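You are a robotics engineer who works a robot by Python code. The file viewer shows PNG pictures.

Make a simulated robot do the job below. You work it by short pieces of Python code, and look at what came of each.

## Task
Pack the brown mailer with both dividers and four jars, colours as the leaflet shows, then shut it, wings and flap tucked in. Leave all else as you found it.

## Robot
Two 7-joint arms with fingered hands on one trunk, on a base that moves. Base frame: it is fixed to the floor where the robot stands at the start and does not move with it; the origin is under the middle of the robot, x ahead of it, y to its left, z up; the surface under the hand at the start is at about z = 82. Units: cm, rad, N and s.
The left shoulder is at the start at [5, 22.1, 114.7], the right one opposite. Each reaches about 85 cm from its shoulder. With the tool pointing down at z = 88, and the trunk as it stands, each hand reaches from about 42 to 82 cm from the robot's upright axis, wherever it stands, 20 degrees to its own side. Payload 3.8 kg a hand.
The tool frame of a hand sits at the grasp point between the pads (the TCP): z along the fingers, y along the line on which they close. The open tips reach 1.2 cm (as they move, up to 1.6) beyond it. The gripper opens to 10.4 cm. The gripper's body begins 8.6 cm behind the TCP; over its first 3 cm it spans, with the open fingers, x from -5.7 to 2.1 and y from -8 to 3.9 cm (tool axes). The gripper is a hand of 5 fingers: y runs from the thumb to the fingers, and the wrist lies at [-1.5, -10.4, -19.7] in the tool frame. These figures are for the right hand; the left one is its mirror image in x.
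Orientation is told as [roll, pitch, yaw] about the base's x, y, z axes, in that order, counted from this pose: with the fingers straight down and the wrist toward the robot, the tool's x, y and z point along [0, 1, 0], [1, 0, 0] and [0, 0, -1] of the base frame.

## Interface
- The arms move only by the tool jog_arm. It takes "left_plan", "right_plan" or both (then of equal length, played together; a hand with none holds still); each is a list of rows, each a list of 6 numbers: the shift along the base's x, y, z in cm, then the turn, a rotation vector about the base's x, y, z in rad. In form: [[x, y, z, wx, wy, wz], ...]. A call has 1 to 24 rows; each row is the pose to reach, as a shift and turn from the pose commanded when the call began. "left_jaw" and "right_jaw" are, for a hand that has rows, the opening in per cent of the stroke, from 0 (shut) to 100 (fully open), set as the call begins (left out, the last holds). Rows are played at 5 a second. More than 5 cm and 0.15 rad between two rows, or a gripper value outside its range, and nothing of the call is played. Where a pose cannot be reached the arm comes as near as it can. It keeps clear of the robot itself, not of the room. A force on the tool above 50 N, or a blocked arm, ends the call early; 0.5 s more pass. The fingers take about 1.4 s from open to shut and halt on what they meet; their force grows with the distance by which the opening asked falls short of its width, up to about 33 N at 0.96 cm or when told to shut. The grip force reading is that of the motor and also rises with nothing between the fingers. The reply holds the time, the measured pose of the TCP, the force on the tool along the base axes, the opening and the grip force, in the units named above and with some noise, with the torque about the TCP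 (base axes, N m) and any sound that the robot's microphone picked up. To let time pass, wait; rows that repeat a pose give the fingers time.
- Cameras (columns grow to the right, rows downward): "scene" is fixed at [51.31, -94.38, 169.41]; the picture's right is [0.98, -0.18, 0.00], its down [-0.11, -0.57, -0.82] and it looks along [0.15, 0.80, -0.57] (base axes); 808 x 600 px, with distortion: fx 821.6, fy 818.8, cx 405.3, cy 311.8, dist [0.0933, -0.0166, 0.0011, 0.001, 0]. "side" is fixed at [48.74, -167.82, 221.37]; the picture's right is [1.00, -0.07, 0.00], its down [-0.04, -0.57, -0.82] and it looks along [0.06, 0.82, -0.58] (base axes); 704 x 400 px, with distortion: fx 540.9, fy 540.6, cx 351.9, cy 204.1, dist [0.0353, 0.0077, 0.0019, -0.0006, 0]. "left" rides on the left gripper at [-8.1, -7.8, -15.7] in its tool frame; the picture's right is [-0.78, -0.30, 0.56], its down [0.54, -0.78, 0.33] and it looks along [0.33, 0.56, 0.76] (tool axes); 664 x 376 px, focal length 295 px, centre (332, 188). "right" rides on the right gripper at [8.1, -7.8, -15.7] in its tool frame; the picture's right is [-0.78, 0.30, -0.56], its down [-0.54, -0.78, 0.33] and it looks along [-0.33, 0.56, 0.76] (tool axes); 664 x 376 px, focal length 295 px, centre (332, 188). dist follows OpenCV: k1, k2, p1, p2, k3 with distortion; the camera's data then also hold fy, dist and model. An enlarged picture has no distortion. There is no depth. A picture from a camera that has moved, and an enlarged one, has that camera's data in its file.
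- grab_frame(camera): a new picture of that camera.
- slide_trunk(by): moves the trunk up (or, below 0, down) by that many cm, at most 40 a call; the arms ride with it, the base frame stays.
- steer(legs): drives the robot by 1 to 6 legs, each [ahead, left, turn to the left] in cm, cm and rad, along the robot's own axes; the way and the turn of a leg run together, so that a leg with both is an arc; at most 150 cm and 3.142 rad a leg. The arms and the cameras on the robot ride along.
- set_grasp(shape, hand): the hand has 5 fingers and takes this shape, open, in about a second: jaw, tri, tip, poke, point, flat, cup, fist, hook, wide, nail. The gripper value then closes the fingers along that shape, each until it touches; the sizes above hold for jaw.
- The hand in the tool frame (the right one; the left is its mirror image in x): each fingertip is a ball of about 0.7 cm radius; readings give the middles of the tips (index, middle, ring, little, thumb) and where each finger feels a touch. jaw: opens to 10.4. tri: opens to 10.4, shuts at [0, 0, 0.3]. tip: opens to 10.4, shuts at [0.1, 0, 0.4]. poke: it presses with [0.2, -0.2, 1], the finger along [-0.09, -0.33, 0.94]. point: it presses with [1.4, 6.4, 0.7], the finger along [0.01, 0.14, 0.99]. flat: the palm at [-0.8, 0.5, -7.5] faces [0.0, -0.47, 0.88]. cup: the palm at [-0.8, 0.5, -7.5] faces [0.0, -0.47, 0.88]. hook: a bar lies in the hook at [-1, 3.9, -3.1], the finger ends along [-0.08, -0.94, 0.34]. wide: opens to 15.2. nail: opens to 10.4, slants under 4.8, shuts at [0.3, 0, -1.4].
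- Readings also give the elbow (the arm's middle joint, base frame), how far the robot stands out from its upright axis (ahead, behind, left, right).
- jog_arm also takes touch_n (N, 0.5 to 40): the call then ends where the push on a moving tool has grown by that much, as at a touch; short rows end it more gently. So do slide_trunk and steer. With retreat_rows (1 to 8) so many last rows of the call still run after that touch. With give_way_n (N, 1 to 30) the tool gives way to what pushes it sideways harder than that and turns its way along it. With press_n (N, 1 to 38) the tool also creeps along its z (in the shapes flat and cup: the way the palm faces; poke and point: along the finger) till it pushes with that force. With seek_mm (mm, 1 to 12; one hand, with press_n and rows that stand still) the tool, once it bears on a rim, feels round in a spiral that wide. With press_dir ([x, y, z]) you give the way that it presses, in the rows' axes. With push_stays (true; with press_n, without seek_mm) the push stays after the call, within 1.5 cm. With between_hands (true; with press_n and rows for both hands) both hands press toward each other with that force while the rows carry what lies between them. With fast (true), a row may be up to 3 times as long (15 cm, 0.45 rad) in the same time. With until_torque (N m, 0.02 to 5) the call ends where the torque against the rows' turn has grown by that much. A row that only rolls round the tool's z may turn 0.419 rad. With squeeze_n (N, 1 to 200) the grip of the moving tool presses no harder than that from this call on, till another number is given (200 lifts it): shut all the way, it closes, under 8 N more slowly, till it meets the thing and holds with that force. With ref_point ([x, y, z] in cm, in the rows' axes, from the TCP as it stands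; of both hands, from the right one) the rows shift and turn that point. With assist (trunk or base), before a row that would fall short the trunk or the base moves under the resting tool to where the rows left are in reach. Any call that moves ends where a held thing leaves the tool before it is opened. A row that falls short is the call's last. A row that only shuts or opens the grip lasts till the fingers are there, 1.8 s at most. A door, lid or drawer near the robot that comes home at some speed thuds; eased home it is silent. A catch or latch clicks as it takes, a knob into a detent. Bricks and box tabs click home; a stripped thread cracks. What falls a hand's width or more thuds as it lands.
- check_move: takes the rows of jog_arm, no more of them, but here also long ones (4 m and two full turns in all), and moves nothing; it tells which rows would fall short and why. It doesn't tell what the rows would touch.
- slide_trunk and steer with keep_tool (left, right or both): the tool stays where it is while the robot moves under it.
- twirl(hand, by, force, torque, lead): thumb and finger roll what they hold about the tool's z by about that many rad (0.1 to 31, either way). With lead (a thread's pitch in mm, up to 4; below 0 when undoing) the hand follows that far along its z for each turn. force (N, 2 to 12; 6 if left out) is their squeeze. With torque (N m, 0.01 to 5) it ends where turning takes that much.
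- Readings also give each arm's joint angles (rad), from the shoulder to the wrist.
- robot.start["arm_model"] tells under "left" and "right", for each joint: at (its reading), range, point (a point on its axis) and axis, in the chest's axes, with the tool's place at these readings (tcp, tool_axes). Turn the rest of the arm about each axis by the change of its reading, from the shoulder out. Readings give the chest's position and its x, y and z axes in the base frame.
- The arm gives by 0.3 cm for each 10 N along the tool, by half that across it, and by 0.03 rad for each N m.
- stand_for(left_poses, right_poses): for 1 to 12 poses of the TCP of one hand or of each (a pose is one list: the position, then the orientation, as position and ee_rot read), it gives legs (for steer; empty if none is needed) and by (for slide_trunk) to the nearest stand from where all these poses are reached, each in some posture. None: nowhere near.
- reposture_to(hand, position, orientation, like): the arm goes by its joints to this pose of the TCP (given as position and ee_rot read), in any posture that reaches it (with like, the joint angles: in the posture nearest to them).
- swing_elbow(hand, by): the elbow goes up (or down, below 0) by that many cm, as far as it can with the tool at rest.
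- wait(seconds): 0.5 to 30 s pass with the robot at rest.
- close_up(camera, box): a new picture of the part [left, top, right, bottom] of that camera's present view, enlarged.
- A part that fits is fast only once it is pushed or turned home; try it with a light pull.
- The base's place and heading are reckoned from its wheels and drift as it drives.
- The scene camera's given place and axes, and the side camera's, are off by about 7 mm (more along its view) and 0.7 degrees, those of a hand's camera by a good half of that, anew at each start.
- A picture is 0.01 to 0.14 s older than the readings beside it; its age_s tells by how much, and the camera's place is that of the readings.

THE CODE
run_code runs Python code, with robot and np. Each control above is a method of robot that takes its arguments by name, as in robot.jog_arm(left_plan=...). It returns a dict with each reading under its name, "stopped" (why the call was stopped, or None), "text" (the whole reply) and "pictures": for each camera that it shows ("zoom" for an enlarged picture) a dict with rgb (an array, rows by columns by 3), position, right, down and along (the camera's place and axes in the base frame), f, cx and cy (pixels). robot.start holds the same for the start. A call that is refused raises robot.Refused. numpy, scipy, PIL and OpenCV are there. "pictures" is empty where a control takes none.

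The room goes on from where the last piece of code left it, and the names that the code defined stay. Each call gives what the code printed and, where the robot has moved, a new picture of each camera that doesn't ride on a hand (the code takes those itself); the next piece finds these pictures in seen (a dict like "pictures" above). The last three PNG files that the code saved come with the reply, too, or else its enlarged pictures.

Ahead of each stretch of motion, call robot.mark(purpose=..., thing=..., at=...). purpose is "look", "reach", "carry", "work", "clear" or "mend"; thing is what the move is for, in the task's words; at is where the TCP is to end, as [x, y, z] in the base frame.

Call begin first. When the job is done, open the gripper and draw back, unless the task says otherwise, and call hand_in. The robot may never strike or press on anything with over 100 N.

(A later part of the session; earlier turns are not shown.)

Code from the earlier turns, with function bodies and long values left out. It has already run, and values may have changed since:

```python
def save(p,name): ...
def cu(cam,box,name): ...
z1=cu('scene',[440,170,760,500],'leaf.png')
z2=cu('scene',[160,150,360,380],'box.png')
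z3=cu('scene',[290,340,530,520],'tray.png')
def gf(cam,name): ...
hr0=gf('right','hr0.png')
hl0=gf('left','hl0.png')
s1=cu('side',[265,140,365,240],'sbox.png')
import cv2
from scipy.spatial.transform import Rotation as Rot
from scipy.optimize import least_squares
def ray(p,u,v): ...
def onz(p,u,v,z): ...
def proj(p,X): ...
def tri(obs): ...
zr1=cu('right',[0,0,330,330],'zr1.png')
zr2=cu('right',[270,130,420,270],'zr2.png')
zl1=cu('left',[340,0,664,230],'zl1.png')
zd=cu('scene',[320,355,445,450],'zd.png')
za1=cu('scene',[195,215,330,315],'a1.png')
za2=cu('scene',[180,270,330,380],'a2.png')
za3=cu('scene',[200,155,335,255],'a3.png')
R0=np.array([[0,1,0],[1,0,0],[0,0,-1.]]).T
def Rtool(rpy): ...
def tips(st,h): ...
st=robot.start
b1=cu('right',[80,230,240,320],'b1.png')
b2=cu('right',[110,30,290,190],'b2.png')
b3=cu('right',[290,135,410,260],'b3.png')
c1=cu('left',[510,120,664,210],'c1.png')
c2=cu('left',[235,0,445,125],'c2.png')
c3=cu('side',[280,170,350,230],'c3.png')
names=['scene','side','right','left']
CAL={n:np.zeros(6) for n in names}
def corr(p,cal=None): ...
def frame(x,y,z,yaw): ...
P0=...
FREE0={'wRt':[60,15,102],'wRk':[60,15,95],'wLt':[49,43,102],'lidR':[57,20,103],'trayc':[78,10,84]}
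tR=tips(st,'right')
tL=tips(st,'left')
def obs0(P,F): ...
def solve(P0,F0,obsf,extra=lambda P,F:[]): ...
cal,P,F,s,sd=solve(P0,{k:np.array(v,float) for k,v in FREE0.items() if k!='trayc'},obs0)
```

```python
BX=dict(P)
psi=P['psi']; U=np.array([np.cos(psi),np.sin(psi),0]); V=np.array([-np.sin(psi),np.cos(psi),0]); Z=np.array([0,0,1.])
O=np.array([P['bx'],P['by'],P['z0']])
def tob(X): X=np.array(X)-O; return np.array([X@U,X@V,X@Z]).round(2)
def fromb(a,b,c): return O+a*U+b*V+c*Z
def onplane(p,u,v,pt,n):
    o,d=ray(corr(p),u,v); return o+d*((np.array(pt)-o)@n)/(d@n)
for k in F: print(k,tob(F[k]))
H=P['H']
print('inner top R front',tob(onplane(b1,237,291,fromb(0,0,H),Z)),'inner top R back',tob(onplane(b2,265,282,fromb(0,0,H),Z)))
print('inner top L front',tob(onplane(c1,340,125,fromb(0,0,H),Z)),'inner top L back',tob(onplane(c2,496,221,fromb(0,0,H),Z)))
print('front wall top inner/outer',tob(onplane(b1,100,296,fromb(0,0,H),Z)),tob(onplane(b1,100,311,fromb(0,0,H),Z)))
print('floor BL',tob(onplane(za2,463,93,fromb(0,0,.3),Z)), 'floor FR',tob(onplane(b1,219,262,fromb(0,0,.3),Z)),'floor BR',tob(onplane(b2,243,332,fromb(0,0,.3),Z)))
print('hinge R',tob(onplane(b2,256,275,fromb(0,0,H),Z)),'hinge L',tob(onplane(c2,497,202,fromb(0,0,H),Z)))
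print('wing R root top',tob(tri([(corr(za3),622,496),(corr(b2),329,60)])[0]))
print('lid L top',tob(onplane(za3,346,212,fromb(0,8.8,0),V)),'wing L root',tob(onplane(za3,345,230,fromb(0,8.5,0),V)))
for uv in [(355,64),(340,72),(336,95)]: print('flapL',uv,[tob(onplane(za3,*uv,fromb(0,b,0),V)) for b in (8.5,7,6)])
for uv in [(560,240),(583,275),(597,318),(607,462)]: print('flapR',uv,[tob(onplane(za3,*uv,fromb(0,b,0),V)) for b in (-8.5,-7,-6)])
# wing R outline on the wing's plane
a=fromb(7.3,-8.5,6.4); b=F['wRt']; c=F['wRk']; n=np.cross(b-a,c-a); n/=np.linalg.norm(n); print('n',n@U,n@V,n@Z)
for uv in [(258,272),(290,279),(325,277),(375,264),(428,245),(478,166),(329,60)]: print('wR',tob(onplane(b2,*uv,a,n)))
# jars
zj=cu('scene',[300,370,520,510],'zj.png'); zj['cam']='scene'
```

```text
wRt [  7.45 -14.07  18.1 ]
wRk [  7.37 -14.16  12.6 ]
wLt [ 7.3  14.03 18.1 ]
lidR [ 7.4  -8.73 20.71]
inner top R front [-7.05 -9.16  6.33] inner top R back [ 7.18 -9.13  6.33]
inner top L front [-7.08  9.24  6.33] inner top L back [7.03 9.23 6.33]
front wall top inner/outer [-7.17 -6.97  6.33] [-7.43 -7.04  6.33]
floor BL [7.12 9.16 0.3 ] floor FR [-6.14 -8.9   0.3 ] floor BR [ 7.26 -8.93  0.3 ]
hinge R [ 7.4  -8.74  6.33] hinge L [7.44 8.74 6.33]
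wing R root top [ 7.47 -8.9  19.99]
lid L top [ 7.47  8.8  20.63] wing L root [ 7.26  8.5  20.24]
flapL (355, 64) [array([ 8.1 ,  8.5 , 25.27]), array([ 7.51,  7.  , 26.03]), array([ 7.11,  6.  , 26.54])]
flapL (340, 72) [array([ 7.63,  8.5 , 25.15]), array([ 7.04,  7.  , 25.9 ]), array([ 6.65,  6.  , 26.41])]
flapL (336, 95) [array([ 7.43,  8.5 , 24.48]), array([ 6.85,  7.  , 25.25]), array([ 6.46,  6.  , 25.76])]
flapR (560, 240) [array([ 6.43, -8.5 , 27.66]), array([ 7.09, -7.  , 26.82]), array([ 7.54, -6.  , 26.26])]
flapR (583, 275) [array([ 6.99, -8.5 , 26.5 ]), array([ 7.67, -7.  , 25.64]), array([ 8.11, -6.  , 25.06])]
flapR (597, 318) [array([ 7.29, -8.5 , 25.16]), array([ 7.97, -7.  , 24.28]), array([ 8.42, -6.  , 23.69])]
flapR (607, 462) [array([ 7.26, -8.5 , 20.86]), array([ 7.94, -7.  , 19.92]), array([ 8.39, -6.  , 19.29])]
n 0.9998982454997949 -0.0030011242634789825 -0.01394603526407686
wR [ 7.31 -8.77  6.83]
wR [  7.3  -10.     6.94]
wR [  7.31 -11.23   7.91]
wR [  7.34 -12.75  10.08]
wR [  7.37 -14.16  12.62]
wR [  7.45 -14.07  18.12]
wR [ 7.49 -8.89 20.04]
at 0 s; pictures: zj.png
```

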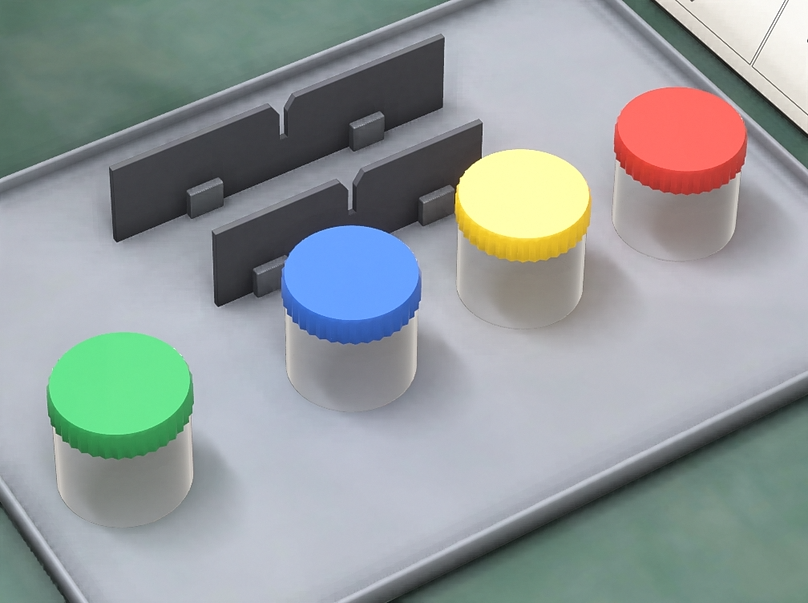

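```python
J={'green':dict(l=49,r=192,t=332,b=434,bb=525,bl=56,br=193),'blue':dict(l=283,r=420,t=226,b=320,bb=409,bl=286,br=417),'yellow':dict(l=456,r=590,t=149,b=238,bb=327,bl=457,br=583),'red':dict(l=615,r=746,t=87,b=171,bb=258,bl=612,br=737)}
th=np.linspace(0,2*np.pi,180)
def circ(c,r): return np.array(c)+r*np.stack([np.cos(th),np.sin(th),0*th],1)
pj=corr(zj)
def rj(x):
    R_,r_,h=x[:3]; out=[]
    for i,(k,d) in enumerate(J.items()):
        c=x[3+2*i:5+2*i]
        a=proj(pj,circ([*c,P['lz']+h],R_)); b=proj(pj,circ([*c,P['lz']],r_))
        out+=[a[:,0].min()-d['l'],a[:,0].max()-d['r'],a[:,1].min()-d['t'],a[:,1].max()-d['b'],b[:,1].max()-d['bb'],b[:,0].min()-d['bl'],b[:,0].max()-d['br']]
    return np.array(out)
sj=least_squares(rj,[2.6,2.5,5.5,55,-20,64,-15,72,-12,80,-9])
print(sj.x.round(2),sj.fun.round(1))
JAR={k:np.array([*sj.x[3+2*i:5+2*i],P['lz']+sj.x[2]]) for i,k in enumerate(J)}
for k in JAR: print(k,JAR[k].round(2),tob(JAR[k]))
print('long',tob([P['lx'],P['ly'],P['lz']]),'short',tob([P['sx'],P['sy'],P['lz']]))
sc0=robot.start['pictures']['scene']; sc0['cam']='scene'
for nm,uv in dict(trayFL=(257,427),trayBL=(455,347),trayBR=(558,440),trayFR=(343,549),leafL=(452,334),leafR=(629,488),tabFR=(340,600),tabF=(137,290),tabBR=(757,460),tabBL=(388,183),pinkF=(393,322),pinkF2=(427,343),pinkL=(405,270),yelF=(347,205),yelR=(400,247)).items():
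    print(nm,tob(onplane(sc0,*uv,O,Z)))
print('leaf top L',tob(tri([(corr(z1),286,19),(corr(dict(robot.start['pictures']['side'],cam='side')),425,163)])[0]))
print('robot origin',tob([0,0,0]))
# slot widths
Lf=frame(P['lx'],P['ly'],P['lz'],P['lpsi'])
for uv in [(349,203),(363,218),(364,262),(377,255),(377,209),(390,183)]: print(tob(onplane(zd,*uv,Lf(0,-.15,0),V))-tob(Lf(0,0,0)))
Sf=frame(P['sx'],P['sy'],P['lz'],P['spsi'])
for uv in [(467,331),(481,346),(482,390),(495,384),(495,338),(510,314)]: print(tob(onplane(zd,*uv,Sf(0,-.15,0),V))-tob(Sf(0,0,0)))
```

```text
[  2.64   2.59   4.83  56.64 -15.04  66.11 -10.83  73.64  -7.62  80.85
  -4.95] [-0.8 -1.  -0.8  1.2 -0.4  1.   0.9  0.2 -0.3 -1.   0.7  0.2  0.   0.1
  1.2 -0.4 -0.2  0.7 -0.5 -1.   0.2  1.5 -0.3 -0.9  0.4  0.4 -0.2 -1. ]
green [ 56.64 -15.04  87.35] [ -5.78 -41.64   5.04]
blue [ 66.11 -10.83  87.35] [  4.57 -41.24   5.04]
yellow [73.64 -7.62 87.35] [ 12.76 -41.05   5.04]
red [80.85 -4.95 87.35] [ 20.45 -41.24   5.04]
long [  7.98 -30.2    0.2 ] short [  7.97 -35.7    0.2 ]
trayFL [ -9.88 -24.76   0.  ]
trayBL [ 26.9  -24.54   0.  ]
trayBR [ 26.92 -51.     0.  ]
trayFR [ -9.73 -51.44   0.  ]
leafL [ 28.59 -21.23   0.  ]
leafR [ 29.02 -63.28   0.  ]
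tabFR [-13.62 -57.79   0.  ]
tabF [-13.51  21.17   0.  ]
tabBR [ 48.44 -68.8    0.  ]
tabBL [49.47 34.54  0.  ]
pinkF [ 21.68 -12.73   0.  ]
pinkF2 [ 23.44 -21.07   0.  ]
pinkL [32.74  0.72  0.  ]
yelF [36.12 30.13  0.  ]
yelR [36.54  8.64  0.  ]
leaf top L [ 43.3  -21.59  25.92]
robot origin [-52.8   -6.67 -82.32]
[-0.58 -0.15  3.94]
[-0.2  -0.15  3.29]
[-0.2  -0.15  1.87]
[ 0.17 -0.15  1.92]
[ 0.19 -0.15  3.39]
[ 0.57 -0.15  4.05]
[-0.61 -0.15  4.04]
[-0.23 -0.15  3.38]
[-0.2  -0.15  1.97]
[ 0.16 -0.15  1.98]
[ 0.16 -0.15  3.45]
[ 0.58 -0.15  4.01]
at 0 s; pictures: none, as the robot has not moved
```

```python
pR=np.array(st['right_position']); RR=Rtool(st['right_ee_rot'])
def intool(p,u,v,x):
    X=onplane(p,u,v,pR+RR[:,0]*x,RR[:,0]); return ((X-pR)@RR).round(1)
for nm,uv,x in [('lit MCP',(447,160),-4.3),('lit PIP',(532,283),-4.3),('lit DIP',(581,337),-4.3),('lit tip',(622,372),-4.3),('ring MCP',(480,122),-2.7),('ring PIP',(603,260),-2.8),('ring DIP',(643,350),-2.8),('mid MCP',(500,72),-1),('mid PIP',(640,215),-1.1),('mid DIP',(660,325),-1.1),('th base',(190,110),0),('th MP',(177,185),0),('th IP',(148,320),0),('th tip',(130,396),0)]:
    print(nm,intool(za1,*uv,x))
AM=robot.start['arm_model']
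def fk(h,q,chest=None,full=False):
    m=AM[h]; Rm=np.eye(3); t=np.zeros(3); pts=[]; axs=[]
    for i in range(7):
        p=np.array(m['point'][i]); a=np.array(m['axis'][i]); a=a/np.linalg.norm(a)
        pts.append(Rm@p+t); axs.append(Rm@a)
        Ri=Rot.from_rotvec(a*(q[i]-m['at'][i])).as_matrix()
        t=Rm@(p-Ri@p)+t; Rm=Rm@Ri
    pos=Rm@np.array(m['tcp'])+t; Rt=Rm@np.array(m['tool_axes']).T
    cp,ca=chest or CH
    pos=cp+ca@pos; Rt=ca@Rt
    if full: return pos,Rt,[cp+ca@p for p in pts],[ca@a for a in axs]
    return pos,Rt
def chest_of(s): return (np.array(s['chest position']),np.array(s['chest axes']).T)
CH=chest_of(st)
for h in('left','right'): print(fk(h,st[h+'_joint angles']))
def ik(h,pos,Rt,q0,chest=None,it=60,center=0.0):
    rg=np.array(AM[h]['range']); q=np.array(q0,float)
    for k in range(it):
        p,Rc,pts,axs=fk(h,q,chest,True)
        e=np.r_[(pos-p)/30,Rot.from_matrix(Rt@Rc.T).as_rotvec()]
        Jm=np.array([np.r_[np.cross(a,p-x)/30,a] for x,a in zip(pts,axs)]).T
        Ji=Jm.T@np.linalg.inv(Jm@Jm.T+1e-3*np.eye(6))
        mid=rg.mean(1); hw=(rg[:,1]-rg[:,0])/2
        g=-((q-mid)/hw)**7*center
        dq=Ji@e+(np.eye(7)-Ji@Jm)@g
        dq*=min(1,.3/max(1e-9,np.abs(dq).max()))
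        q=np.clip(q+dq,rg[:,0]+.02,rg[:,1]-.02)
        if np.linalg.norm(e)<2e-4 and k>8: break
    p,Rc,pts,axs=fk(h,q,chest,True)
    return q,np.linalg.norm(pos-p),np.linalg.norm(Rot.from_matrix(Rt@Rc.T).as_rotvec()),pts
import inspect
print([x for x in dir(robot) if not x.startswith('_')])
```

```text
lit MCP [-4.3  2.2 -8. ]
lit PIP [-4.3  3.8 -4.5]
lit DIP [-4.3  4.8 -2.9]
lit tip [-4.3  5.7 -1.9]
ring MCP [-2.7  3.  -8. ]
ring PIP [-2.8  5.5 -4. ]
ring DIP [-2.8  6.3 -1.5]
mid MCP [-1.   3.6 -8.3]
mid PIP [-1.1  6.5 -4.1]
mid DIP [-1.1  6.8 -1. ]
th base [-0.  -3.5 -7.4]
th MP [ 0.  -4.1 -5.4]
th IP [ 0.  -5.2 -1.8]
th tip [ 0.  -5.9  0.3]
(array([38.1315274 , 45.8272041 , 91.27997137]), array([[-8.14837200e-04,  1.00000866e+00, -1.19778622e-03],
       [ 1.00000003e+00,  8.25569531e-04, -1.13266941e-04],
       [-7.65919030e-05, -1.19819825e-03, -1.00000923e+00]]))
(array([ 49.13071899,   7.47928397, 104.34818232]), array([[ 3.53936392e-04,  9.99953344e-01,  1.34263293e-04],
       [ 9.99999820e-01, -3.65517664e-04,  1.21751491e-03],
       [ 1.26979698e-03,  1.34241644e-04, -9.99952156e-01]]))
['Refused', 'start']
at 0 s; pictures: none, as the robot has not moved
```

```python
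sd0=dict(robot.start['pictures']['side'],cam='side')
zw=cu('side',[200,230,360,330],'zw.png'); zw['cam']='side'
for uv in [(150,245),(300,204),(388,183)]: print('table left edge',tob(onplane(sc0,*uv,O,Z)))
for uv in [(258,181),(374,155)]: print('table left edge side',tob(onplane(sd0,*uv,O,Z)))
for uv in [(60,376),(130,350),(290,300)]: print('wall base',tob(onplane(sd0,*uv,[0,0,0],Z)))
for uv in [(120,558),(260,492)]: print('wall base',tob(onplane(sc0,*uv,[0,0,0],Z)))
r=robot.check_move(right_plan=[[10,-8,-8,0,0,1.0],[16,-7,-17,0,0,1.95]])
print(r['text']); print(r.keys())
r=robot.check_move(right_plan=[[7,-8,-8,0,0,1.0],[7,-7,-17,0,0,1.95]])
print(r['text'])
r=robot.stand_for(right_poses=[[65.2,.7,86,0,0,1.95],[67.2,-4.4,86,0,0,1.95],[80.8,-5,87,0,0,.4],[46.6,25.8,86,0,0,.38]],left_poses=[[46.6,25.8,86,0,0,-1.19]])
print(r)
```

```text
table left edge [-6.2  35.86  0.  ]
table left edge [27.48 35.97  0.  ]
table left edge [49.47 34.54  0.  ]
table left edge side [-12.29  34.9   -0.  ]
table left edge side [49.69 33.04 -0.  ]
wall base [-119.5    34.64  -82.32]
wall base [-87.47  36.11 -82.32]
wall base [ -1.63  33.39 -82.32]
wall base [-28.07  34.74 -82.32]
wall base [  9.33  35.81 -82.32]
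right hand would fall short: row 1, 2 (row 1: joint 7 at its end (1 is at the shoulder); short by 1.8 cm and 0.122 rad; the last pose is in reach with the trunk moved by -15.0 cm; with assist the robot looks for a place from which the rows are in reach)
right fingertips at the last pose, as now bent (base frame): [[62.4, 5.6, 87.0], [64.0, 6.4, 86.9], [65.6, 7.0, 87.3], [67.0, 7.4, 89.2], [67.3, -5.0, 87.1]]
dict_keys(['stopped', 'text', 'right hand would fall short', 'right fingertips at the last pose, as now bent (base frame)', 'pictures'])
right hand would fall short: row 1, 2 (row 1: joint 7 at its end (1 is at the shoulder); short by 1.0 cm and 0.07 rad; another posture of the arm reaches the last pose; with assist the robot looks for a place from which the rows are in reach)
right fingertips at the last pose, as now bent (base frame): [[53.4, 5.6, 87.0], [55.0, 6.4, 86.9], [56.6, 7.0, 87.3], [58.0, 7.4, 89.2], [58.3, -5.0, 87.1]]
{'stopped': None, 'text': 'legs: [[15.0, 0.0, 0.0], [0.0, 0.0, 0.262]]\nby: 0.0', 'legs': [[15.0, 0.0, 0.0], [0.0, 0.0, 0.262]], 'by': 0.0, 'pictures': {}}
at 0 s; pictures: scene, side, zw.png
```

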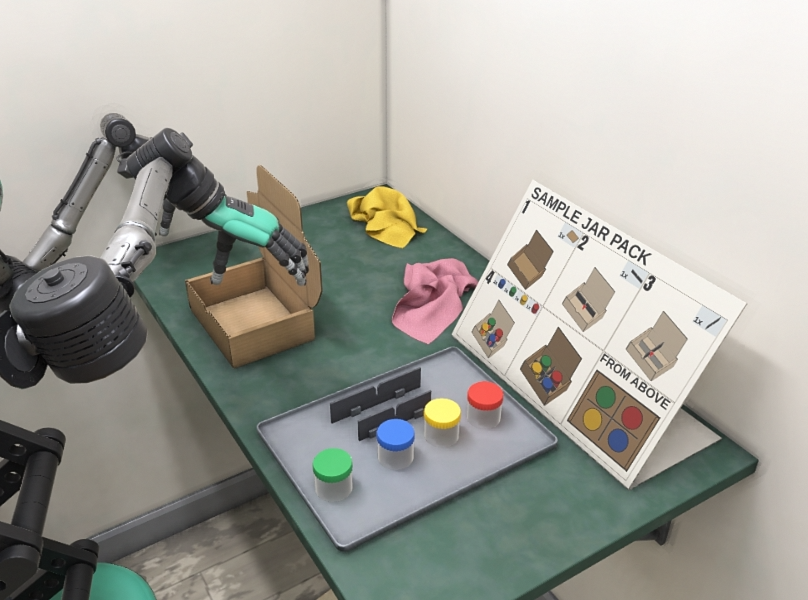

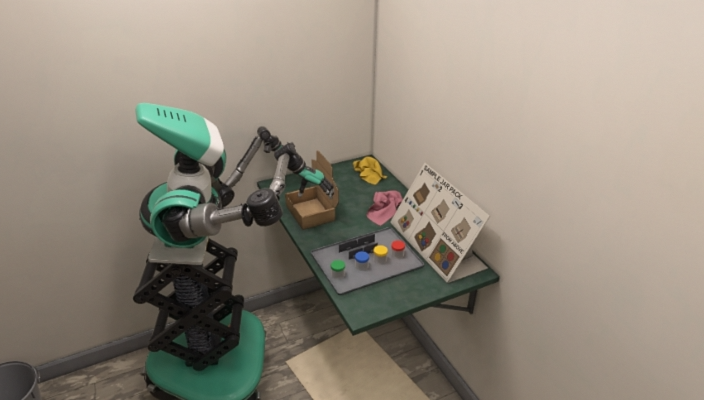

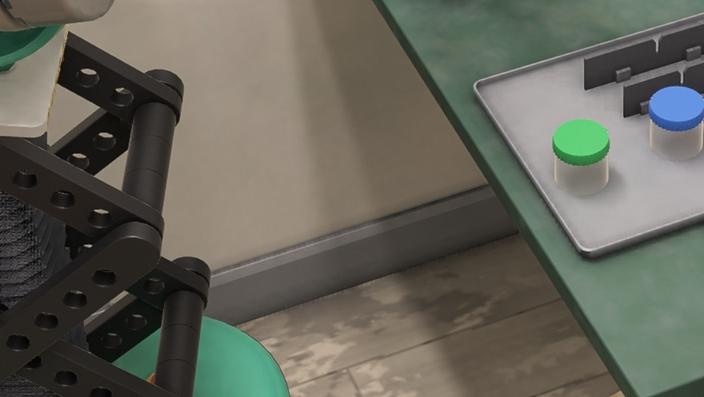

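```python
RB=np.stack([U,V,Z],1)
def nrm(v): v=np.array(v,float); return v/np.linalg.norm(v)
def Ryz(y,z):
    z=nrm(z); y=np.array(y,float); y=nrm(y-(y@z)*z); return np.stack([np.cross(y,z),y,z],1)
def Ry_first(y,z):
    y=nrm(y); z=np.array(z,float); z=nrm(z-(y@z)*y); return np.stack([np.cross(y,z),y,z],1)
def rot(ax,deg): return Rot.from_rotvec(nrm(ax)*np.radians(deg)).as_matrix()
def chest_at(u,v,head,dz=0):
    c=fromb(u,v,0); Rz=rot([0,0,1],np.degrees(head+0.004))
    return (np.array([c[0],c[1],115.28+dz])+Rz@np.array([1.41,.12,0]),Rz@np.array(st['chest axes']).T)
def rax(a,t):
    K=np.array([[0,-a[2],a[1]],[a[2],0,-a[0]],[-a[1],a[0],0]]); return np.eye(3)+np.sin(t)*K+(1-np.cos(t))*K@K
_AX={h:[nrm(a) for a in AM[h]['axis']] for h in AM}; _PT={h:np.array(AM[h]['point']) for h in AM}
def fk(h,q,chest=None,full=False):
    m=AM[h]; Rm=np.eye(3); t=np.zeros(3); pts=[]; axs=[]
    for i in range(7):
        p=_PT[h][i]; a=_AX[h][i]
        pts.append(Rm@p+t); axs.append(Rm@a)
        Ri=rax(a,q[i]-m['at'][i]); t=Rm@(p-Ri@p)+t; Rm=Rm@Ri
    cp,ca=chest or CH
    pos=cp+ca@(Rm@np.array(m['tcp'])+t); Rt=ca@Rm@np.array(m['tool_axes']).T
    if full: return pos,Rt,np.array(pts)@ca.T+cp,np.array(axs)@ca.T
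    return pos,Rt
def ikf(h,pos,Rt,q0,chest,fix=None,it=40):
    q=np.array(q0,float)
    for k in range(it):
        p,Rc,pts,axs=fk(h,q,chest,True)
        e=np.r_[(pos-p)/30,cv2.Rodrigues(Rt@Rc.T)[0].ravel()]
        if np.linalg.norm(e)<5e-4: return q,pts
        Jm=np.c_[np.cross(axs,p-pts)/30,axs].T
        if fix is not None: Jm[:,fix]=0
        dq=Jm.T@np.linalg.solve(Jm@Jm.T+1e-4*np.eye(6),e)
        q+=dq*min(1,.5/np.abs(dq).max())
    return None,None
wrap=lambda a:(a+np.pi)%(2*np.pi)-np.pi
def sweep(h,pb,Rb,chest,show=True):
    pos=fromb(*pb); Rt=RB@Rb; rg=np.array(AM[h]['range']); out=[]
    sg=1 if h=='left' else -1
    for q3 in np.array([-.5,0,.4,.8,1.2,1.6])*sg:
        q=None
        for tr in range(6):
            q,pts=ikf(h,pos,Rt,[1,.3,q3,1.4,np.random.uniform(-2,2),np.random.choice([-1,1]),np.random.uniform(-2,2)],chest,fix=2)
            if q is not None and .03<wrap(q[3])<3 and -1<wrap(q[1])<1.6: break
            q=None
        if q is None: continue
        q=wrap(q); q2=q.copy(); q2[4]+=np.pi; q2[5]*=-1; q2[6]+=np.pi; q2=wrap(q2)
        if q[5]<0: q,q2=q2,q
        m=lambda q: np.minimum(q-rg[:,0],rg[:,1]-q).min()
        if show: print('  ',q[:4].round(2),'A',q[4:].round(2),'%.2f'%m(q),'B',q2[4:].round(2),'%.2f'%m(q2),'elb',tob(pts[3]).round(0))
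        out.append((q,q2))
    return out
ch=chest_at(-48,-14,.38)
dn=[0,0,-1]
KP=[('right','pick long',[8,-30.2,3.7],Ryz([0,1,0],dn)),('right','pick long -V',[8,-30.2,3.7],Ryz([0,-1,0],dn)),('right','place long',[0,0,3.7],Ryz([1,0,0],dn)),('right','hand',[-6,-22,28],Ryz([1,0,0],[0,1,0])),('left','hand',[-6,-20,28],Ryz([1,0,0],[0,-1,0])),('left','place short',[0,0,3.7],Ryz([0,-1,0],dn))]
for h,n,p_,R_ in KP:
    print(h,n); sweep(h,p_,R_,ch)
```

```text
right pick long
   [ 0.95 -0.27  0.5   1.3 ] A [-3.02  2.09  1.47] -0.16 B [ 0.12 -2.09 -1.67] -0.08 elb [-20. -30.  14.]
   [0.85 0.12 0.   1.3 ] A [-2.34  1.93  1.82] 0.08 B [ 0.8  -1.93 -1.32] 0.08 elb [-21. -39.  12.]
   [ 0.91  0.42 -0.4   1.3 ] A [-1.9   1.69  1.97] 0.31 B [ 1.24 -1.69 -1.17] 0.31 elb [-22. -47.  15.]
   [ 1.08  0.64 -0.8   1.3 ] A [-1.57  1.47  2.01] 0.54 B [ 1.58 -1.47 -1.14] 0.54 elb [-21. -52.  19.]
   [ 1.31  0.75 -1.2   1.3 ] A [-1.29  1.28  1.98] 0.73 B [ 1.85 -1.28 -1.16] 0.73 elb [-21. -54.  24.]
   [ 1.56  0.78 -1.6   1.3 ] A [-1.03  1.13  1.91] 0.88 B [ 2.12 -1.13 -1.23] 0.75 elb [-20. -54.  29.]
right pick long -V
   [ 0.89 -0.77  0.5   1.33] A [ 1.59  1.64 -1.84] -0.37 B [-1.55 -1.64  1.3 ] -0.37 elb [-26. -17.  18.]
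   [ 0.78 -0.41  0.    1.33] A [ 2.08  1.96 -1.75] -0.01 B [-1.07 -1.96  1.39] -0.01 elb [-24. -24.  13.]
   [ 0.85 -0.07 -0.4   1.33] A [ 2.65  2.19 -1.49] -0.18 B [-0.5  -2.19  1.65] -0.18 elb [-22. -33.  12.]
   [ 1.03  0.2  -0.8   1.33] A [-3.01  2.24 -1.13] -0.23 B [ 0.14 -2.24  2.01] -0.23 elb [-19. -40.  16.]
   [ 1.28  0.35 -1.2   1.33] A [-2.48  2.14 -0.85] -0.13 B [ 0.66 -2.14  2.29] -0.13 elb [-16. -43.  22.]
   [ 1.55  0.4  -1.6   1.33] A [-2.08  1.97 -0.68] 0.04 B [ 1.06 -1.97  2.46] 0.04 elb [-15. -44.  28.]
right place long
   [ 0.05 -0.99 -0.4   1.58] A [ 2.03  1.19 -2.91] -0.59 B [-1.12 -1.19  0.23] -0.59 elb [-41. -11.  17.]
   [ 0.6  -0.32 -0.8   1.58] A [ 2.78  1.67 -2.39] 0.08 B [-0.36 -1.67  0.75] 0.08 elb [-29. -25.   9.]
   [ 1.04 -0.03 -1.2   1.58] A [-2.91  1.7  -1.92] -0.05 B [ 0.23 -1.7   1.22] 0.31 elb [-19. -32.  15.]
   [ 1.47  0.04 -1.6   1.58] A [-2.46  1.53 -1.57] 0.40 B [ 0.68 -1.53  1.57] 0.44 elb [-14. -34.  25.]
right hand
   [ 0.43 -0.69  0.5   2.43] A [-2.28  1.88 -2.55] -0.29 B [ 0.87 -1.88  0.59] -0.29 elb [-34. -19.  11.]
   [0.01 1.18 0.   2.43] A [-1.37  0.24 -2.12] 0.08 B [ 1.77 -0.24  1.02] 0.08 elb [-41. -63.  21.]
   [ 0.33  1.53 -0.4   2.43] A [1.02 0.11 1.93] 0.08 B [-2.12 -0.11 -1.21] 0.08 elb [-39. -65.  30.]
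   [ 0.72  1.55 -0.8   2.43] A [1.11 0.13 1.84] 0.08 B [-2.03 -0.13 -1.3 ] 0.08 elb [-39. -65.  31.]
   [ 1.12  1.55 -1.2   2.43] A [1.15 0.14 1.81] 0.08 B [-1.99 -0.14 -1.33] 0.08 elb [-39. -65.  31.]
   [ 1.52  1.55 -1.6   2.43] A [1.17 0.15 1.8 ] 0.09 B [-1.97 -0.15 -1.34] 0.09 elb [-39. -65.  32.]
left hand
   [ 0.39  0.46 -0.5   2.4 ] A [-2.45  0.7  -1.56] 0.12 B [ 0.69 -0.7   1.58] 0.12 elb [-34.  20.   7.]
left place short
   [ 0.74  0.62 -0.5   1.71] A [-1.76  1.58  2.2 ] 0.43 B [ 1.38 -1.58 -0.95] 0.43 elb [-27.  24.  14.]
   [0.59 0.07 0.   1.71] A [-2.33  2.03  1.96] -0.02 B [ 0.81 -2.03 -1.18] -0.02 elb [-27.  10.   8.]
   [ 0.69 -0.4   0.4   1.71] A [-3.01  2.23  1.5 ] -0.22 B [ 0.13 -2.23 -1.64] -0.22 elb [-26.  -2.  11.]
   [ 0.93 -0.7   0.8   1.71] A [2.72 2.18 1.11] -0.30 B [-0.42 -2.18 -2.03] -0.30 elb [-24.  -9.  17.]
   [ 1.22 -0.83  1.2   1.71] A [2.38 2.06 0.89] -0.43 B [-0.76 -2.06 -2.25] -0.43 elb [-23. -11.  23.]
   [ 1.53 -0.87  1.6   1.71] A [2.14 1.91 0.76] -0.47 B [-1.   -1.91 -2.38] -0.47 elb [-22. -12.  29.]
at 0 s; pictures: none, as the robot has not moved
```

```python
def Rbt(beta,tilt,h='right'):
    y=np.array([np.cos(np.radians(beta)),np.sin(np.radians(beta)),0]); R_=Ryz(y,dn)
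    # lean the wrist toward the index side
    return rot(y,-tilt if h=='right' else tilt)@R_
print(Rbt(90,35).round(2))
M=np.diag([1,-1,1.])
def mirR(R_): return M@R_@np.diag([-1,1,1.])
Rw=Ry_first([.8,.35,.49],[0.2,.6,-.8]); print(Rw.round(2))
KP=[('right','pick long',[6,-30.2,3.3],Rbt(90,0)),('right','place long',[0,2,3.4],Rbt(0,0)),('right','pick short',[10.4,-35.7,3.3],Rbt(90,0)),
('right','hand',[0,-19,26],Ryz([1,0,0],[0,1,0])),('left','hand',[0,-17,31],Ryz([1,0,0],[0,-1,0])),('left','place short',[-2.4,0,3.4],Rbt(-90,0,'left')),('left','place short t',[-2.4,0,3.4],Rbt(-90,20,'left')),
('right','pick red',[20.45,-41.2,5],Rbt(90,35)),('right','place green',[3.5,4.2,5],Rbt(120,35)),('right','place yellow',[-3.3,4.2,5],Rbt(47,0)),
('right','wing0',[12,-11,17],Rw),('left','wing0',[12,11,17],mirR(Rw)),('right','wing1',[-2,-8.5,10],Rw),('left','wing1',[-2,8.5,10],mirR(Rw)),('right','flap',[-5,0,10],Ry_first([.9,0,.42],dn))]
def swivel(h,pb,Rb,chest):
    pos=fromb(*pb); Rt=RB@Rb; rg=np.array(AM[h]['range']); sg=1 if h=='left' else -1
    out=[]
    for q3 in np.array([-.8,-.4,0,.4,.8,1.2,1.6])*sg:
        for tr in range(8):
            q,pts=ikf(h,pos,Rt,[.8,.3,q3,1.4,np.random.uniform(0,2),-1,np.random.uniform(-2,2)],chest,fix=2)
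            if q is not None and .03<wrap(q[3])<3 and -1<wrap(q[1])<1.6 and abs(wrap(q[0])-.9)<2: break
            q=None
        if q is None: continue
        q=wrap(q)
        if q[5]>0: q[4]+=np.pi; q[5]*=-1; q[6]+=np.pi; q=wrap(q)
        out.append((np.minimum(q-rg[:,0],rg[:,1]-q).min(),q,tob(pts[3])))
    return out
for cand in [(-48,-16,.38,0),(-48,-16,.38,8)]:
    ch=chest_at(*cand); print(cand)
    for h,n,p_,R_ in KP:
        o=[x for x in swivel(h,p_,R_,ch) if x[0]>.15]
        print(h,n,' | '.join('%.2f %s'%(m,e.round(0).astype(int)) for m,q,e in o), (max(o,key=lambda x:x[0])[1].round(1) if o else None))
```

```text
[[-0.82  0.    0.57]
 [ 0.    1.   -0.  ]
 [-0.57  0.   -0.82]]
[[-0.56  0.8   0.21]
 [ 0.72  0.35  0.6 ]
 [ 0.4   0.49 -0.77]]
(-48, -16, 0.38, 0)
right pick long 0.32 [-23 -49  13] | 0.57 [-22 -54  19] | 0.77 [-21 -56  24] | 0.79 [-21 -57  29] [ 1.5  0.8 -1.6  1.4  2.1 -1.1 -1.2]
right place long 0.23 [-20 -30  16] | 0.30 [-15 -32  25] [ 1.5 -0.1 -1.6  1.4  0.7 -1.5  1.6]
right pick short 0.31 [-20 -49  17] | 0.50 [-20 -53  21] | 0.66 [-20 -55  25] | 0.69 [-19 -55  29] [ 1.6  0.7 -1.6  1.1  2.2 -1.2 -1.4]
right hand 0.30 [-36 -40   4] | 0.30 [-34 -59  14] | 0.30 [-32 -63  22] | 0.30 [-31 -64  26] | 0.30 [-30 -64  30] [ 1.1  1.2 -1.2  2.2 -0.8 -0.1 -2.7]
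left hand 0.28 [-28  29  20] | 0.28 [-30  22  11] [ 0.9  0.9 -0.8  2.2  0.8 -0.3  2. ]
left place short 0.68 [-28  28  20] | 0.40 [-29  23  13] [ 0.9  0.9 -0.8  1.8  1.6 -1.3 -0.9]
left place short t 0.43 [-33  32  22] | 0.43 [-34  28  15] | 0.27 [-35  14   5] [ 0.8  1.1 -0.8  2.1  1.5 -1.  -1. ]
right pick red 0.22 [-18 -35  17] | 0.41 [-20 -40  14] | 0.58 [-21 -47  14] | 0.79 [-22 -52  17] | 0.97 [-22 -56  21] | 0.92 [-22 -57  25] | 0.62 [-21 -58  29] [ 1.1  0.7 -0.8  1.1  1.6 -1.  -1.7]
right place green 0.32 [-21 -33  13] | 0.50 [-17 -38  19] | 0.56 [-14 -39  26] [ 1.5  0.2 -1.6  1.4  1.7 -0.6 -1.2]
right place yellow 0.40 [-18 -35  16] | 0.47 [-14 -37  27] [ 1.5  0.1 -1.6  1.6  0.9 -1.1  0.8]
right wing0 0.53 [-25 -41   9] | 0.77 [-21 -50  16] | 0.77 [-20 -53  23] | 0.77 [-18 -54  30] [ 1.3  0.7 -1.2  1.7  0.9 -0.5  0.8]
left wing0 0.60 [-32  33  25] | 0.89 [-32  31  21] | 0.88 [-30  25  14] | 0.46 [-25  14  10] | 0.16 [-20   5  14] [ 0.7  1.  -0.4  1.6  2.  -0.8 -0.5]
right wing1 0.34 [-40 -36   3] | 0.34 [-31 -51   9] | 0.34 [-25 -56  17] | 0.34 [-22 -57  24] [ 0.5  0.5 -0.8  2.2  0.4 -0.8  0.8]
left wing1 0.44 [-44  20   6] [ 0.   0.4  0.4  2.1  1.5 -1.2 -0.4]
right flap 0.24 [-28 -30   8] [ 0.7 -0.2 -1.2  1.8 -0.6 -1.7  1. ]
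(-48, -16, 0.38, 8)
right pick long 0.21 [-25 -40  17] | 0.44 [-24 -48  19] | 0.67 [-23 -52  24] | 0.86 [-22 -55  28] | 0.81 [-20 -55  33] [ 1.1  0.7 -1.2  1.3  1.8 -1.1 -1.2]
right place long 0.22 [-23 -30  20] | 0.28 [-17 -31  28] [ 1.2 -0.1 -1.6  1.3  0.5 -1.4  1.5]
right pick short 0.16 [-20 -38  22] | 0.27 [-21 -43  21] | 0.43 [-21 -48  23] | 0.59 [-21 -51  26] | 0.75 [-20 -53  30] | 0.69 [-19 -53  33] [ 1.2  0.6 -1.2  1.   1.9 -1.3 -1.4]
right hand 0.40 [-41 -40  11] | 0.40 [-37 -57  19] | 0.32 [-34 -62  26] | 0.40 [-31 -63  31] | 0.40 [-30 -64  34] [ 0.3  0.8 -0.4  2.1  1.6 -0.4  0.8]
left hand 0.34 [-31  28  25] | 0.34 [-35  21  16] [ 0.4  0.6 -0.4  2.2  1.1 -0.5  1.2]
left place short 0.77 [-29  27  24] | 0.49 [-31  22  18] [ 0.7  0.9 -0.8  1.7  1.5 -1.2 -1.1]
left place short t 0.55 [-34  30  26] | 0.55 [-37  26  19] | 0.43 [-39  12  12] [ 0.6  1.  -0.8  2.   1.4 -0.9 -1.1]
right pick red 0.28 [-19 -36  23] | 0.46 [-21 -41  21] | 0.68 [-22 -46  21] | 0.89 [-23 -51  23] | 0.93 [-22 -54  26] | 0.85 [-21 -55  30] | 0.50 [-20 -56  33] [ 1.   0.6 -0.8  1.   1.7 -0.9 -1.9]
right place green 0.30 [-24 -33  19] | 0.46 [-19 -37  23] | 0.51 [-15 -38  29] [ 1.3  0.1 -1.6  1.2  1.6 -0.6 -1.4]
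right place yellow 0.39 [-21 -35  20] | 0.46 [-16 -37  29] [ 1.3  0.1 -1.6  1.5  0.7 -1.   0.8]
right wing0 0.52 [-28 -40  15] | 0.85 [-24 -49  20] | 0.85 [-21 -53  27] | 0.85 [-19 -54  33] [ 0.8  0.5 -0.8  1.7  0.8 -0.6  0.4]
left wing0 0.49 [-32  32  31] | 0.84 [-33  30  26] | 0.95 [-32  24  20] | 0.57 [-28  14  16] | 0.28 [-23   5  19] [ 0.5  0.6  0.   1.5  1.6 -1.1 -0.6]
right wing1 0.42 [-43 -37  11] | 0.48 [-35 -50  15] | 0.48 [-28 -55  21] | 0.49 [-23 -56  27] [ 1.1  0.7 -1.6  2.  -0.3 -0.5  1.8]
left wing1 0.57 [-45  33  28] | 0.59 [-44  15  13] [-0.   0.3  0.4  1.9  1.4 -1.2 -0.7]
right flap 0.28 [-32 -32  14] | 0.25 [-20 -34  22] [ 0.5 -0.1 -1.2  1.7 -0.7 -1.5  1.1]
at 0 s; pictures: none, as the robot has not moved
```

```python
for uv in [(287,361),(368,333),(432,399),(322,399)]: print('floor sheet',tob(onplane(sd0,*uv,[0,0,0],Z)))
zf=cu('side',[130,280,450,400],'zf.png')
ch=chest_at(-48.5,-21,.38,7)
for h,n,p_,R_ in KP:
    o=[x for x in swivel(h,p_,R_,ch) if x[0]>.1]
    print(h,n,' | '.join('%.2f %s'%(m,e.round(0).astype(int)) for m,q,e in o), (max(o,key=lambda x:x[0])[1].round(1) if o else None))
o=swivel('right',[4,-30.2,17],Rbt(90,0),ch)
for m,q,e in o: print(round(m,2),q.round(2),e)
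qa=np.array(st['right_joint angles']); qb=o[-2][1]
for c_ in (chest_at(-52.8,-6.67,0,7),ch):
  for t in np.linspace(0,1,9): 
    p_,R_,pts,_=fk('right',qa+(qb-qa)*t,c_,True); print(tob(p_).round(0),tob(pts[5]).round(0),tob(p_+R_@[8.1,-7.8,-15.7]).round(0))
  print()
```

```text
floor sheet [-18.25  -6.06 -82.32]
floor sheet [ 26.95  -7.75 -82.32]
floor sheet [ 35.35 -56.59 -82.32]
floor sheet [-11.22 -33.93 -82.32]
right pick long 0.22 [-25 -41  17] | 0.43 [-24 -49  18] | 0.66 [-22 -55  22] | 0.87 [-21 -57  27] | 0.86 [-19 -58  32] [ 1.2  0.6 -1.2  1.3  1.7 -1.1 -1.1]
right place long  None
right pick short 0.18 [-20 -40  21] | 0.28 [-21 -45  20] | 0.44 [-21 -50  22] | 0.61 [-20 -54  25] | 0.77 [-19 -56  28] | 0.72 [-18 -56  32] [ 1.2  0.6 -1.2  1.   1.8 -1.2 -1.3]
right hand 0.13 [-40 -35  11] | 0.41 [-37 -56  14] | 0.41 [-32 -63  22] | 0.23 [-29 -66  27] | 0.41 [-27 -66  32] [ 0.3  0.5 -0.4  2.1  1.2 -0.5  1. ]
left hand 0.34 [-33  26  28] | 0.34 [-35  22  20] | 0.34 [-38   4  11] [ 0.7  1.1 -0.8  2.2  1.6 -0.1  1.1]
left place short 0.75 [-31  24  26] | 0.51 [-32  20  20] | 0.15 [-32  10  14] [ 0.8  1.  -0.8  1.7  1.7 -1.3 -1.2]
left place short t 0.59 [-35  27  28] | 0.59 [-38  24  22] | 0.51 [-39  14  13] [ 0.6  1.2 -0.8  1.9  1.6 -0.8 -1.3]
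right pick red 0.16 [-20 -38  23] | 0.35 [-21 -42  20] | 0.59 [-22 -48  19] | 0.81 [-22 -54  21] | 0.98 [-22 -57  25] | 0.98 [-21 -59  28] | 0.62 [-20 -60  32] [ 1.   0.6 -0.8  1.   1.6 -0.9 -1.8]
right place green 0.14 [-23 -33  20] | 0.28 [-19 -37  24] | 0.33 [-16 -38  29] [ 1.3 -0.1 -1.6  1.   1.7 -0.6 -1.4]
right place yellow 0.22 [-22 -35  21] | 0.28 [-17 -36  29] [ 1.3 -0.1 -1.6  1.3  0.8 -1.   0.8]
right wing0 0.36 [-28 -40  15] | 0.70 [-23 -49  19] | 0.87 [-20 -54  25] | 0.92 [-17 -55  32] [ 1.4  0.5 -1.6  1.6  0.4 -0.3  1.5]
left wing0 0.41 [-32  27  30] | 0.74 [-33  25  26] | 0.88 [-31  20  21] | 0.55 [-27  12  17] | 0.27 [-22   5  19] | 0.12 [-18   0  25] | 0.10 [-15  -1  32] [ 0.6  0.7  0.   1.3  1.7 -1.1 -0.7]
right wing1 0.15 [-44 -35  11] | 0.56 [-34 -49  12] | 0.56 [-27 -55  18] | 0.56 [-21 -57  25] [ 1.1  0.6 -1.6  2.  -0.2 -0.6  1.8]
left wing1 0.69 [-45  16  14] | 0.24 [-35   1  11] [-0.   0.5  0.4  1.8  1.6 -1.2 -0.7]
right flap 0.11 [-32 -32  15] | 0.21 [-20 -34  23] [ 1.1 -0.2 -1.6  1.5 -0.1 -1.7  1.6]
-0.31 [ 1.12 -0.71  0.8   1.54 -0.45 -2.16 -1.86] [-22.42 -25.52  27.99]
-0.21 [ 0.92 -0.46  0.4   1.54  0.06 -2.22 -1.53] [-22.47 -31.08  22.22]
-0.07 [ 0.83 -0.06  0.    1.54  0.7  -2.08 -1.13] [-22.18 -41.02  18.89]
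0.23 [ 0.92  0.34 -0.4   1.54  1.21 -1.78 -0.9 ] [-21.54 -51.46  21.36]
0.51 [ 1.12  0.61 -0.8   1.54  1.55 -1.49 -0.85] [-20.92 -57.78  27.08]
0.74 [ 1.39  0.74 -1.2   1.54  1.81 -1.27 -0.87] [-20.46 -60.56  32.98]
0.8 [ 1.68  0.78 -1.6   1.54  2.06 -1.09 -0.94] [-20.11 -61.26  38.56]
[ -4. -18.  29.] [-14. -15.  49.] [-8. -7. 45.]
[-8. -8. 29.] [-13. -19.  48.] [-7. -9. 48.]
[-9. -2. 37.] [-11. -22.  48.] [ -4. -15.  51.]
[-3. -4. 48.] [-10. -26.  46.] [ -0. -23.  50.]
[  6. -14.  52.] [ -9. -29.  45.] [  1. -31.  44.]
[ 12. -27.  46.] [ -9. -33.  43.] [ -1. -36.  36.]
[ 12. -35.  33.] [ -9. -37.  41.] [ -7. -38.  31.]
[  4. -37.  22.] [ -9. -41.  39.] [-13. -38.  30.]
[ -7. -35.  17.] [-10. -45.  37.] [-18. -39.  33.]

[  1. -13.  29.] [-10. -15.  49.] [-7. -5. 45.]
[-7. -6. 29.] [ -7. -17.  48.] [-5. -7. 48.]
[-9. -0. 37.] [ -4. -20.  48.] [ -0. -11.  51.]
[-3. -0. 48.] [ -2. -23.  46.] [  6. -17.  50.]
[ 9. -6. 52.] [  0. -26.  45.] [ 11. -24.  44.]
[ 19. -15.  46.] [  2. -29.  43.] [ 10. -29.  36.]
[ 22. -24.  33.] [  4. -33.  41.] [  6. -33.  31.]
[ 16. -28.  22.] [  5. -37.  39.] [ -0. -35.  30.]
[  4. -30.  17.] [  6. -41.  37.] [ -4. -38.  33.]
at 0 s; pictures: zf.png
```

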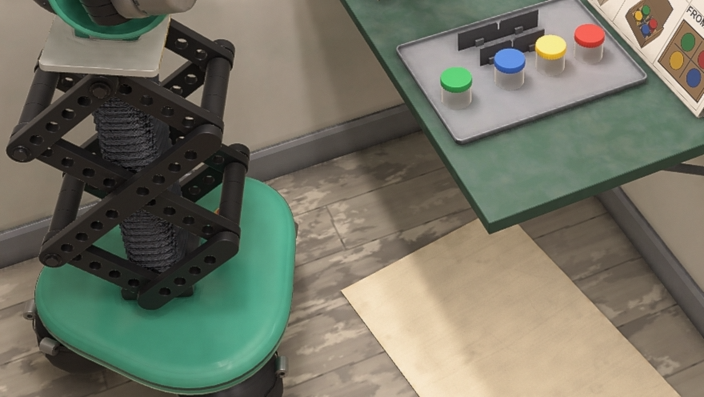

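```python
for uv in [(320,372),(380,372),(430,345),(500,372),(470,345),(485,340)]: print(uv,tob(onplane(hr0,*uv,[0,0,0],Z)),tob(onplane(hr0,*uv,[0,0,25],Z)))
zq=cu('right',[280,300,540,376],'zq.png')
for uv in [(297,228),(293,300),(285,350),(245,178)]: print('base',tob(onplane(dict(zf,cam='side'),*uv,[0,0,18],Z)))
KP[1]=('right','place long',[0,-2,3.4],Rbt(0,0))
ch=chest_at(-49.5,-17.5,.46,7)
for h,n,p_,R_ in KP:
    o=[x for x in swivel(h,p_,R_,ch) if x[0]>.1]
    print(h,n,' | '.join('%.2f %s'%(m,e.round(0).astype(int)) for m,q,e in o), (max(o,key=lambda x:x[0])[1].round(1) if o else None))
print(fromb(-49.5,-17.5,0))
```

```text
(320, 372) [-29.67 -82.04 -82.32] [-25.21 -66.49 -57.32]
(380, 372) [ -32.79 -114.55  -82.32] [-27.68 -92.18 -57.32]
(430, 345) [ -23.88 -151.53  -82.32] [ -20.64 -121.41  -57.32]
(500, 372) [ -42.3  -213.67  -82.32] [ -35.19 -170.51  -57.32]
(470, 345) [ -25.93 -187.43  -82.32] [ -22.26 -149.78  -57.32]
(485, 340) [ -24.09 -204.12  -82.32] [ -20.81 -162.97  -57.32]
base [-2.591e+01  3.000e-02 -6.432e+01]
base [-33.02 -18.26 -64.32]
base [-38.42 -29.25 -64.32]
base [-31.8   19.72 -64.32]
right pick long 0.23 [-25 -42  16] | 0.47 [-24 -49  19] | 0.70 [-23 -54  24] | 0.88 [-21 -56  28] | 0.80 [-20 -56  33] [ 1.2  0.8 -1.2  1.3  1.8 -1.1 -1.2]
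right place long 0.18 [-29 -29  15] | 0.40 [-21 -34  20] | 0.47 [-16 -36  28] [ 1.3  0.1 -1.6  1.4  0.5 -1.4  1.6]
right pick short 0.12 [-19 -34  23] | 0.15 [-20 -38  20] | 0.27 [-21 -44  20] | 0.44 [-21 -49  22] | 0.62 [-20 -53  26] | 0.77 [-19 -54  29] | 0.68 [-18 -55  33] [ 1.2  0.7 -1.2  1.   1.9 -1.2 -1.4]
right hand 0.38 [-40 -44  11] | 0.38 [-35 -60  20] | 0.38 [-32 -63  27] | 0.38 [-30 -64  31] | 0.38 [-29 -64  34] [ 0.9  1.2 -1.2  2.1 -1.6 -0.2 -2. ]
left hand 0.45 [-33  25  22] | 0.45 [-36  17  14] [ 0.8  0.8 -0.8  2.1  1.3 -0.3  1.3]
left place short 0.66 [-31  24  22] | 0.39 [-32  18  17] [ 0.8  0.7 -0.8  1.6  1.5 -1.3 -1.1]
left place short t 0.67 [-36  27  23] | 0.67 [-38  22  17] | 0.33 [-39   8  11] [ 0.4  0.6 -0.4  1.8  1.2 -1.3 -1.3]
right pick red 0.32 [-19 -37  22] | 0.52 [-21 -42  20] | 0.73 [-22 -48  20] | 0.92 [-23 -52  22] | 0.99 [-22 -55  26] | 0.85 [-21 -57  29] | 0.51 [-20 -57  33] [ 1.   0.7 -0.8  1.   1.7 -0.9 -1.9]
right place green 0.36 [-22 -34  19] | 0.52 [-18 -38  23] | 0.56 [-15 -38  29] [ 1.4  0.2 -1.6  1.2  1.6 -0.6 -1.4]
right place yellow 0.21 [-28 -30  15] | 0.44 [-20 -35  21] | 0.50 [-15 -37  29] [ 1.3  0.1 -1.6  1.5  0.8 -1.   0.8]
right wing0 0.12 [-30 -30  14] | 0.61 [-27 -42  15] | 0.84 [-23 -50  21] | 0.84 [-20 -53  27] | 0.84 [-18 -54  33] [ 0.8  0.5 -0.8  1.7  0.8 -0.6  0.5]
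left wing0 0.65 [-33  28  28] | 1.00 [-32  25  23] | 0.81 [-31  20  19] | 0.52 [-27  12  18] | 0.27 [-23   5  21] | 0.11 [-20   2  26] [ 0.8  0.8 -0.4  1.3  1.9 -0.9 -0.7]
right wing1 0.47 [-41 -40  10] | 0.47 [-32 -52  15] | 0.47 [-26 -55  21] | 0.47 [-22 -56  27] [ 0.4  0.6 -0.8  2.   0.2 -0.6  0.8]
left wing1 0.11 [-43  33  32] | 0.49 [-45  32  28] | 0.69 [-47  26  19] | 0.55 [-42  11  11] [ 0.1  0.8  0.   1.8  1.8 -0.8 -0.7]
right flap 0.31 [-29 -32  14] | 0.22 [-18 -34  23] [ 0.6 -0.1 -1.2  1.7 -0.6 -1.6  1.2]
[ 7.08422004 -8.83361554 82.31807862]
at 0 s; pictures: zq.png
```

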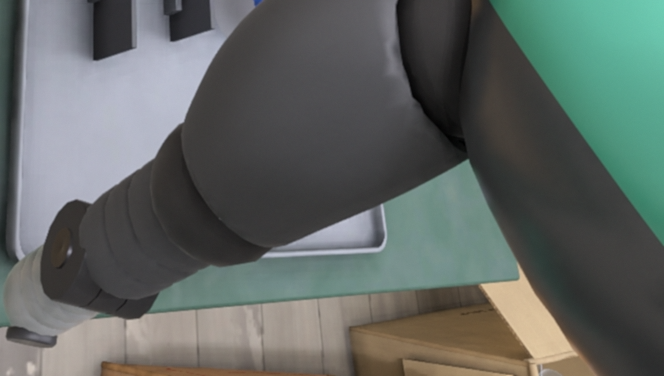

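```python
S=dict(robot.start)
def upd(r,quiet=False):
    global CH
    for k,v in r.items():
        if k not in('pictures',): S[k]=v
    CH=chest_of(S)
    if not quiet: show(r)
    return r
def pose(h): return np.array(S[h+'_position'],float),Rtool(S[h+'_ee_rot'])
def rpy(R_): return Rot.from_matrix(R_@R0.T).as_euler('xyz')
def show(r,hands=('left','right')):
    print('t',r.get('clock'),'stopped:',r.get('stopped'),{k:v for k,v in r.items() if k not in robot.start})
    for h in hands:
        if h+'_position' in r:
            p_,R_=pose(h)
            print(' ',h,tob(p_),'y',(RB.T@R_[:,1]).round(3),'z',(RB.T@R_[:,2]).round(3),'F',(RB.T@np.array(S[h+'_force'])).round(1),'gap',S[h+'_finger_gap'],'grip',S[h+'_grip_force'],'q',np.round(S[h+'_joint angles'],2),'elb',tob(S[h+'_elbow']).round(0))
# target pose of the right hand, as it will lie after the drive
STAND=(-49.5,-17.5,.46)
c0=np.array([*S['robot x, y, heading'][:2],0]); h0=S['robot x, y, heading'][2]
c1=fromb(STAND[0],STAND[1],0)*[1,1,0]; Rd=rot(Z,np.degrees(STAND[2]-h0))
pt=fromb(4,-30.2,21); Rt=RB@Rbt(90,0)
pt0=c0+Rd.T@(pt-c1); Rt0=Rd.T@Rt
print(pt0,tob(pt0),rpy(Rt0))
robot.mark(purpose='reach',thing='long divider',at=[63.3,-0.1,85.8])
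r=upd(robot.slide_trunk(by=7)); print(r['text'])
try:
    r=upd(robot.reposture_to(hand='right',position=list(pt0),orientation=list(rpy(Rt0)),like=[1.35,.75,-1.2,1.5,1.8,-1.25,-.9]))
    print(r['text'])
except robot.Refused as e: print('refused',e)
```

```text
[ 51.96380179 -17.30007797 103.31807862] [-10.96 -42.    21.  ] [0.        0.        1.4866788]
t 1.4 stopped: None {}
  left [-0.39 21.75 15.92] y [ 0.929 -0.371 -0.006] z [-0.006  0.    -1.   ] F [-0.8 -0.4 -1. ] gap 10.36 grip 0.0 q [-0.01  0.52  0.69  2.12  0.79 -1.69 -0.21] elb [-36.  27.  15.]
  right [ -4.49 -17.95  28.74] y [ 0.929 -0.37  -0.004] z [-0.004  0.001 -1.   ] F [ 0.1 -0.6  0.1] gap 10.35 grip 0.0 q [ 1.93  0.23 -1.62  1.66 -1.93  1.48 -1.69] elb [-34. -42.  48.]
clock: 1.4
left_position: [38.14, 45.83, 98.24]
left_ee_rot: [-0.002, 0.006, 0.0]
left_force: [-0.6, -0.7, -1.0]
left_wrist_torque: [0.01, 0.0, -0.01]
left_finger_gap: 10.36
left_grip_force: 0.0
left_shape: jaw
left_fingertips: [[-0.59, 5.76, 0.33], [1.13, 5.86, 0.38], [2.8, 6.0, 0.01], [4.34, 5.68, -1.99], [-0.04, -5.94, 0.17]]
left_joint angles: [-0.009, 0.52, 0.693, 2.122, 0.794, -1.686, -0.213]
left_elbow: [3.09, 37.93, 97.74]
right_position: [49.05, 7.44, 111.06]
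right_ee_rot: [0.0, 0.004, 0.001]
right_force: [0.3, -0.5, 0.1]
right_wrist_torque: [-0.06, 0.01, -0.04]
right_finger_gap: 10.35
right_grip_force: 0.0
right_shape: jaw
right_fingertips: [[0.61, 5.79, 0.38], [-1.12, 5.92, 0.42], [-2.76, 5.87, -0.01], [-4.28, 5.78, -1.85], [0.03, -5.88, 0.27]]
right_joint angles: [1.927, 0.234, -1.62, 1.66, -1.929, 1.475, -1.689]
right_elbow: [30.96, -25.86, 130.05]
trunk travel left (down, up): [-29.5, 16.1]
robot x, y, heading: [-0.29, -0.15, -0.004]
stands out: [56.7, 31.8, 52.1, 31.6]
chest position: [-1.06, 0.02, 122.5]
chest axes: [[0.9976, 0.0, -0.0695], [0.0, 1.0, -0.0001], [0.0695, 0.0001, 0.9976]]
t 6.5 stopped: None {}
  left [-0.42 21.8  15.9 ] y [ 0.929 -0.371 -0.004] z [-0.004 -0.    -1.   ] F [ 0.5 -0.3 -0.3] gap 10.36 grip 0.2 q [-0.01  0.53  0.69  2.12  0.8  -1.68 -0.21] elb [-35.  28.  16.]
  right [-10.85 -42.02  21.02] y [ 0.445  0.896 -0.001] z [-0.002 -0.    -1.   ] F [ 0.9 -0.   0. ] gap 10.36 grip 0.0 q [ 1.38  0.86 -1.18  1.47  1.9  -1.36 -0.94] elb [-47. -55.  36.]
clock: 6.5
left_position: [38.09, 45.86, 98.22]
left_ee_rot: [-0.002, 0.004, 0.0]
left_force: [0.6, -0.1, -0.3]
left_wrist_torque: [-0.01, -0.01, 0.03]
left_finger_gap: 10.36
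left_grip_force: 0.2
left_shape: jaw
left_fingertips: [[-0.59, 5.76, 0.33], [1.13, 5.86, 0.38], [2.8, 6.0, 0.01], [4.34, 5.68, -1.99], [-0.04, -5.94, 0.17]]
left_joint angles: [-0.01, 0.527, 0.693, 2.122, 0.799, -1.682, -0.209]
left_elbow: [3.46, 38.55, 98.05]
right_position: [52.07, -17.27, 103.34]
right_ee_rot: [0.002, 0.001, 1.49]
right_force: [0.8, 0.3, 0.0]
right_wrist_torque: [0.0, -0.01, 0.0]
right_finger_gap: 10.36
right_grip_force: 0.0
right_shape: jaw
right_fingertips: [[0.61, 5.79, 0.38], [-1.12, 5.92, 0.42], [-2.76, 5.87, -0.01], [-4.28, 5.78, -1.85], [0.03, -5.88, 0.27]]
right_joint angles: [1.382, 0.862, -1.176, 1.473, 1.899, -1.356, -0.939]
right_elbow: [23.77, -42.88, 118.1]
trunk travel left (down, up): [-29.5, 16.1]
robot x, y, heading: [-0.28, -0.15, -0.004]
stands out: [58.4, 31.8, 52.1, 49.9]
chest position: [-1.02, 0.03, 122.49]
chest axes: [[0.9976, 0.0, -0.0699], [0.0, 1.0, -0.0002], [0.0699, 0.0002, 0.9976]]
at 7 s; pictures: scene, side
```

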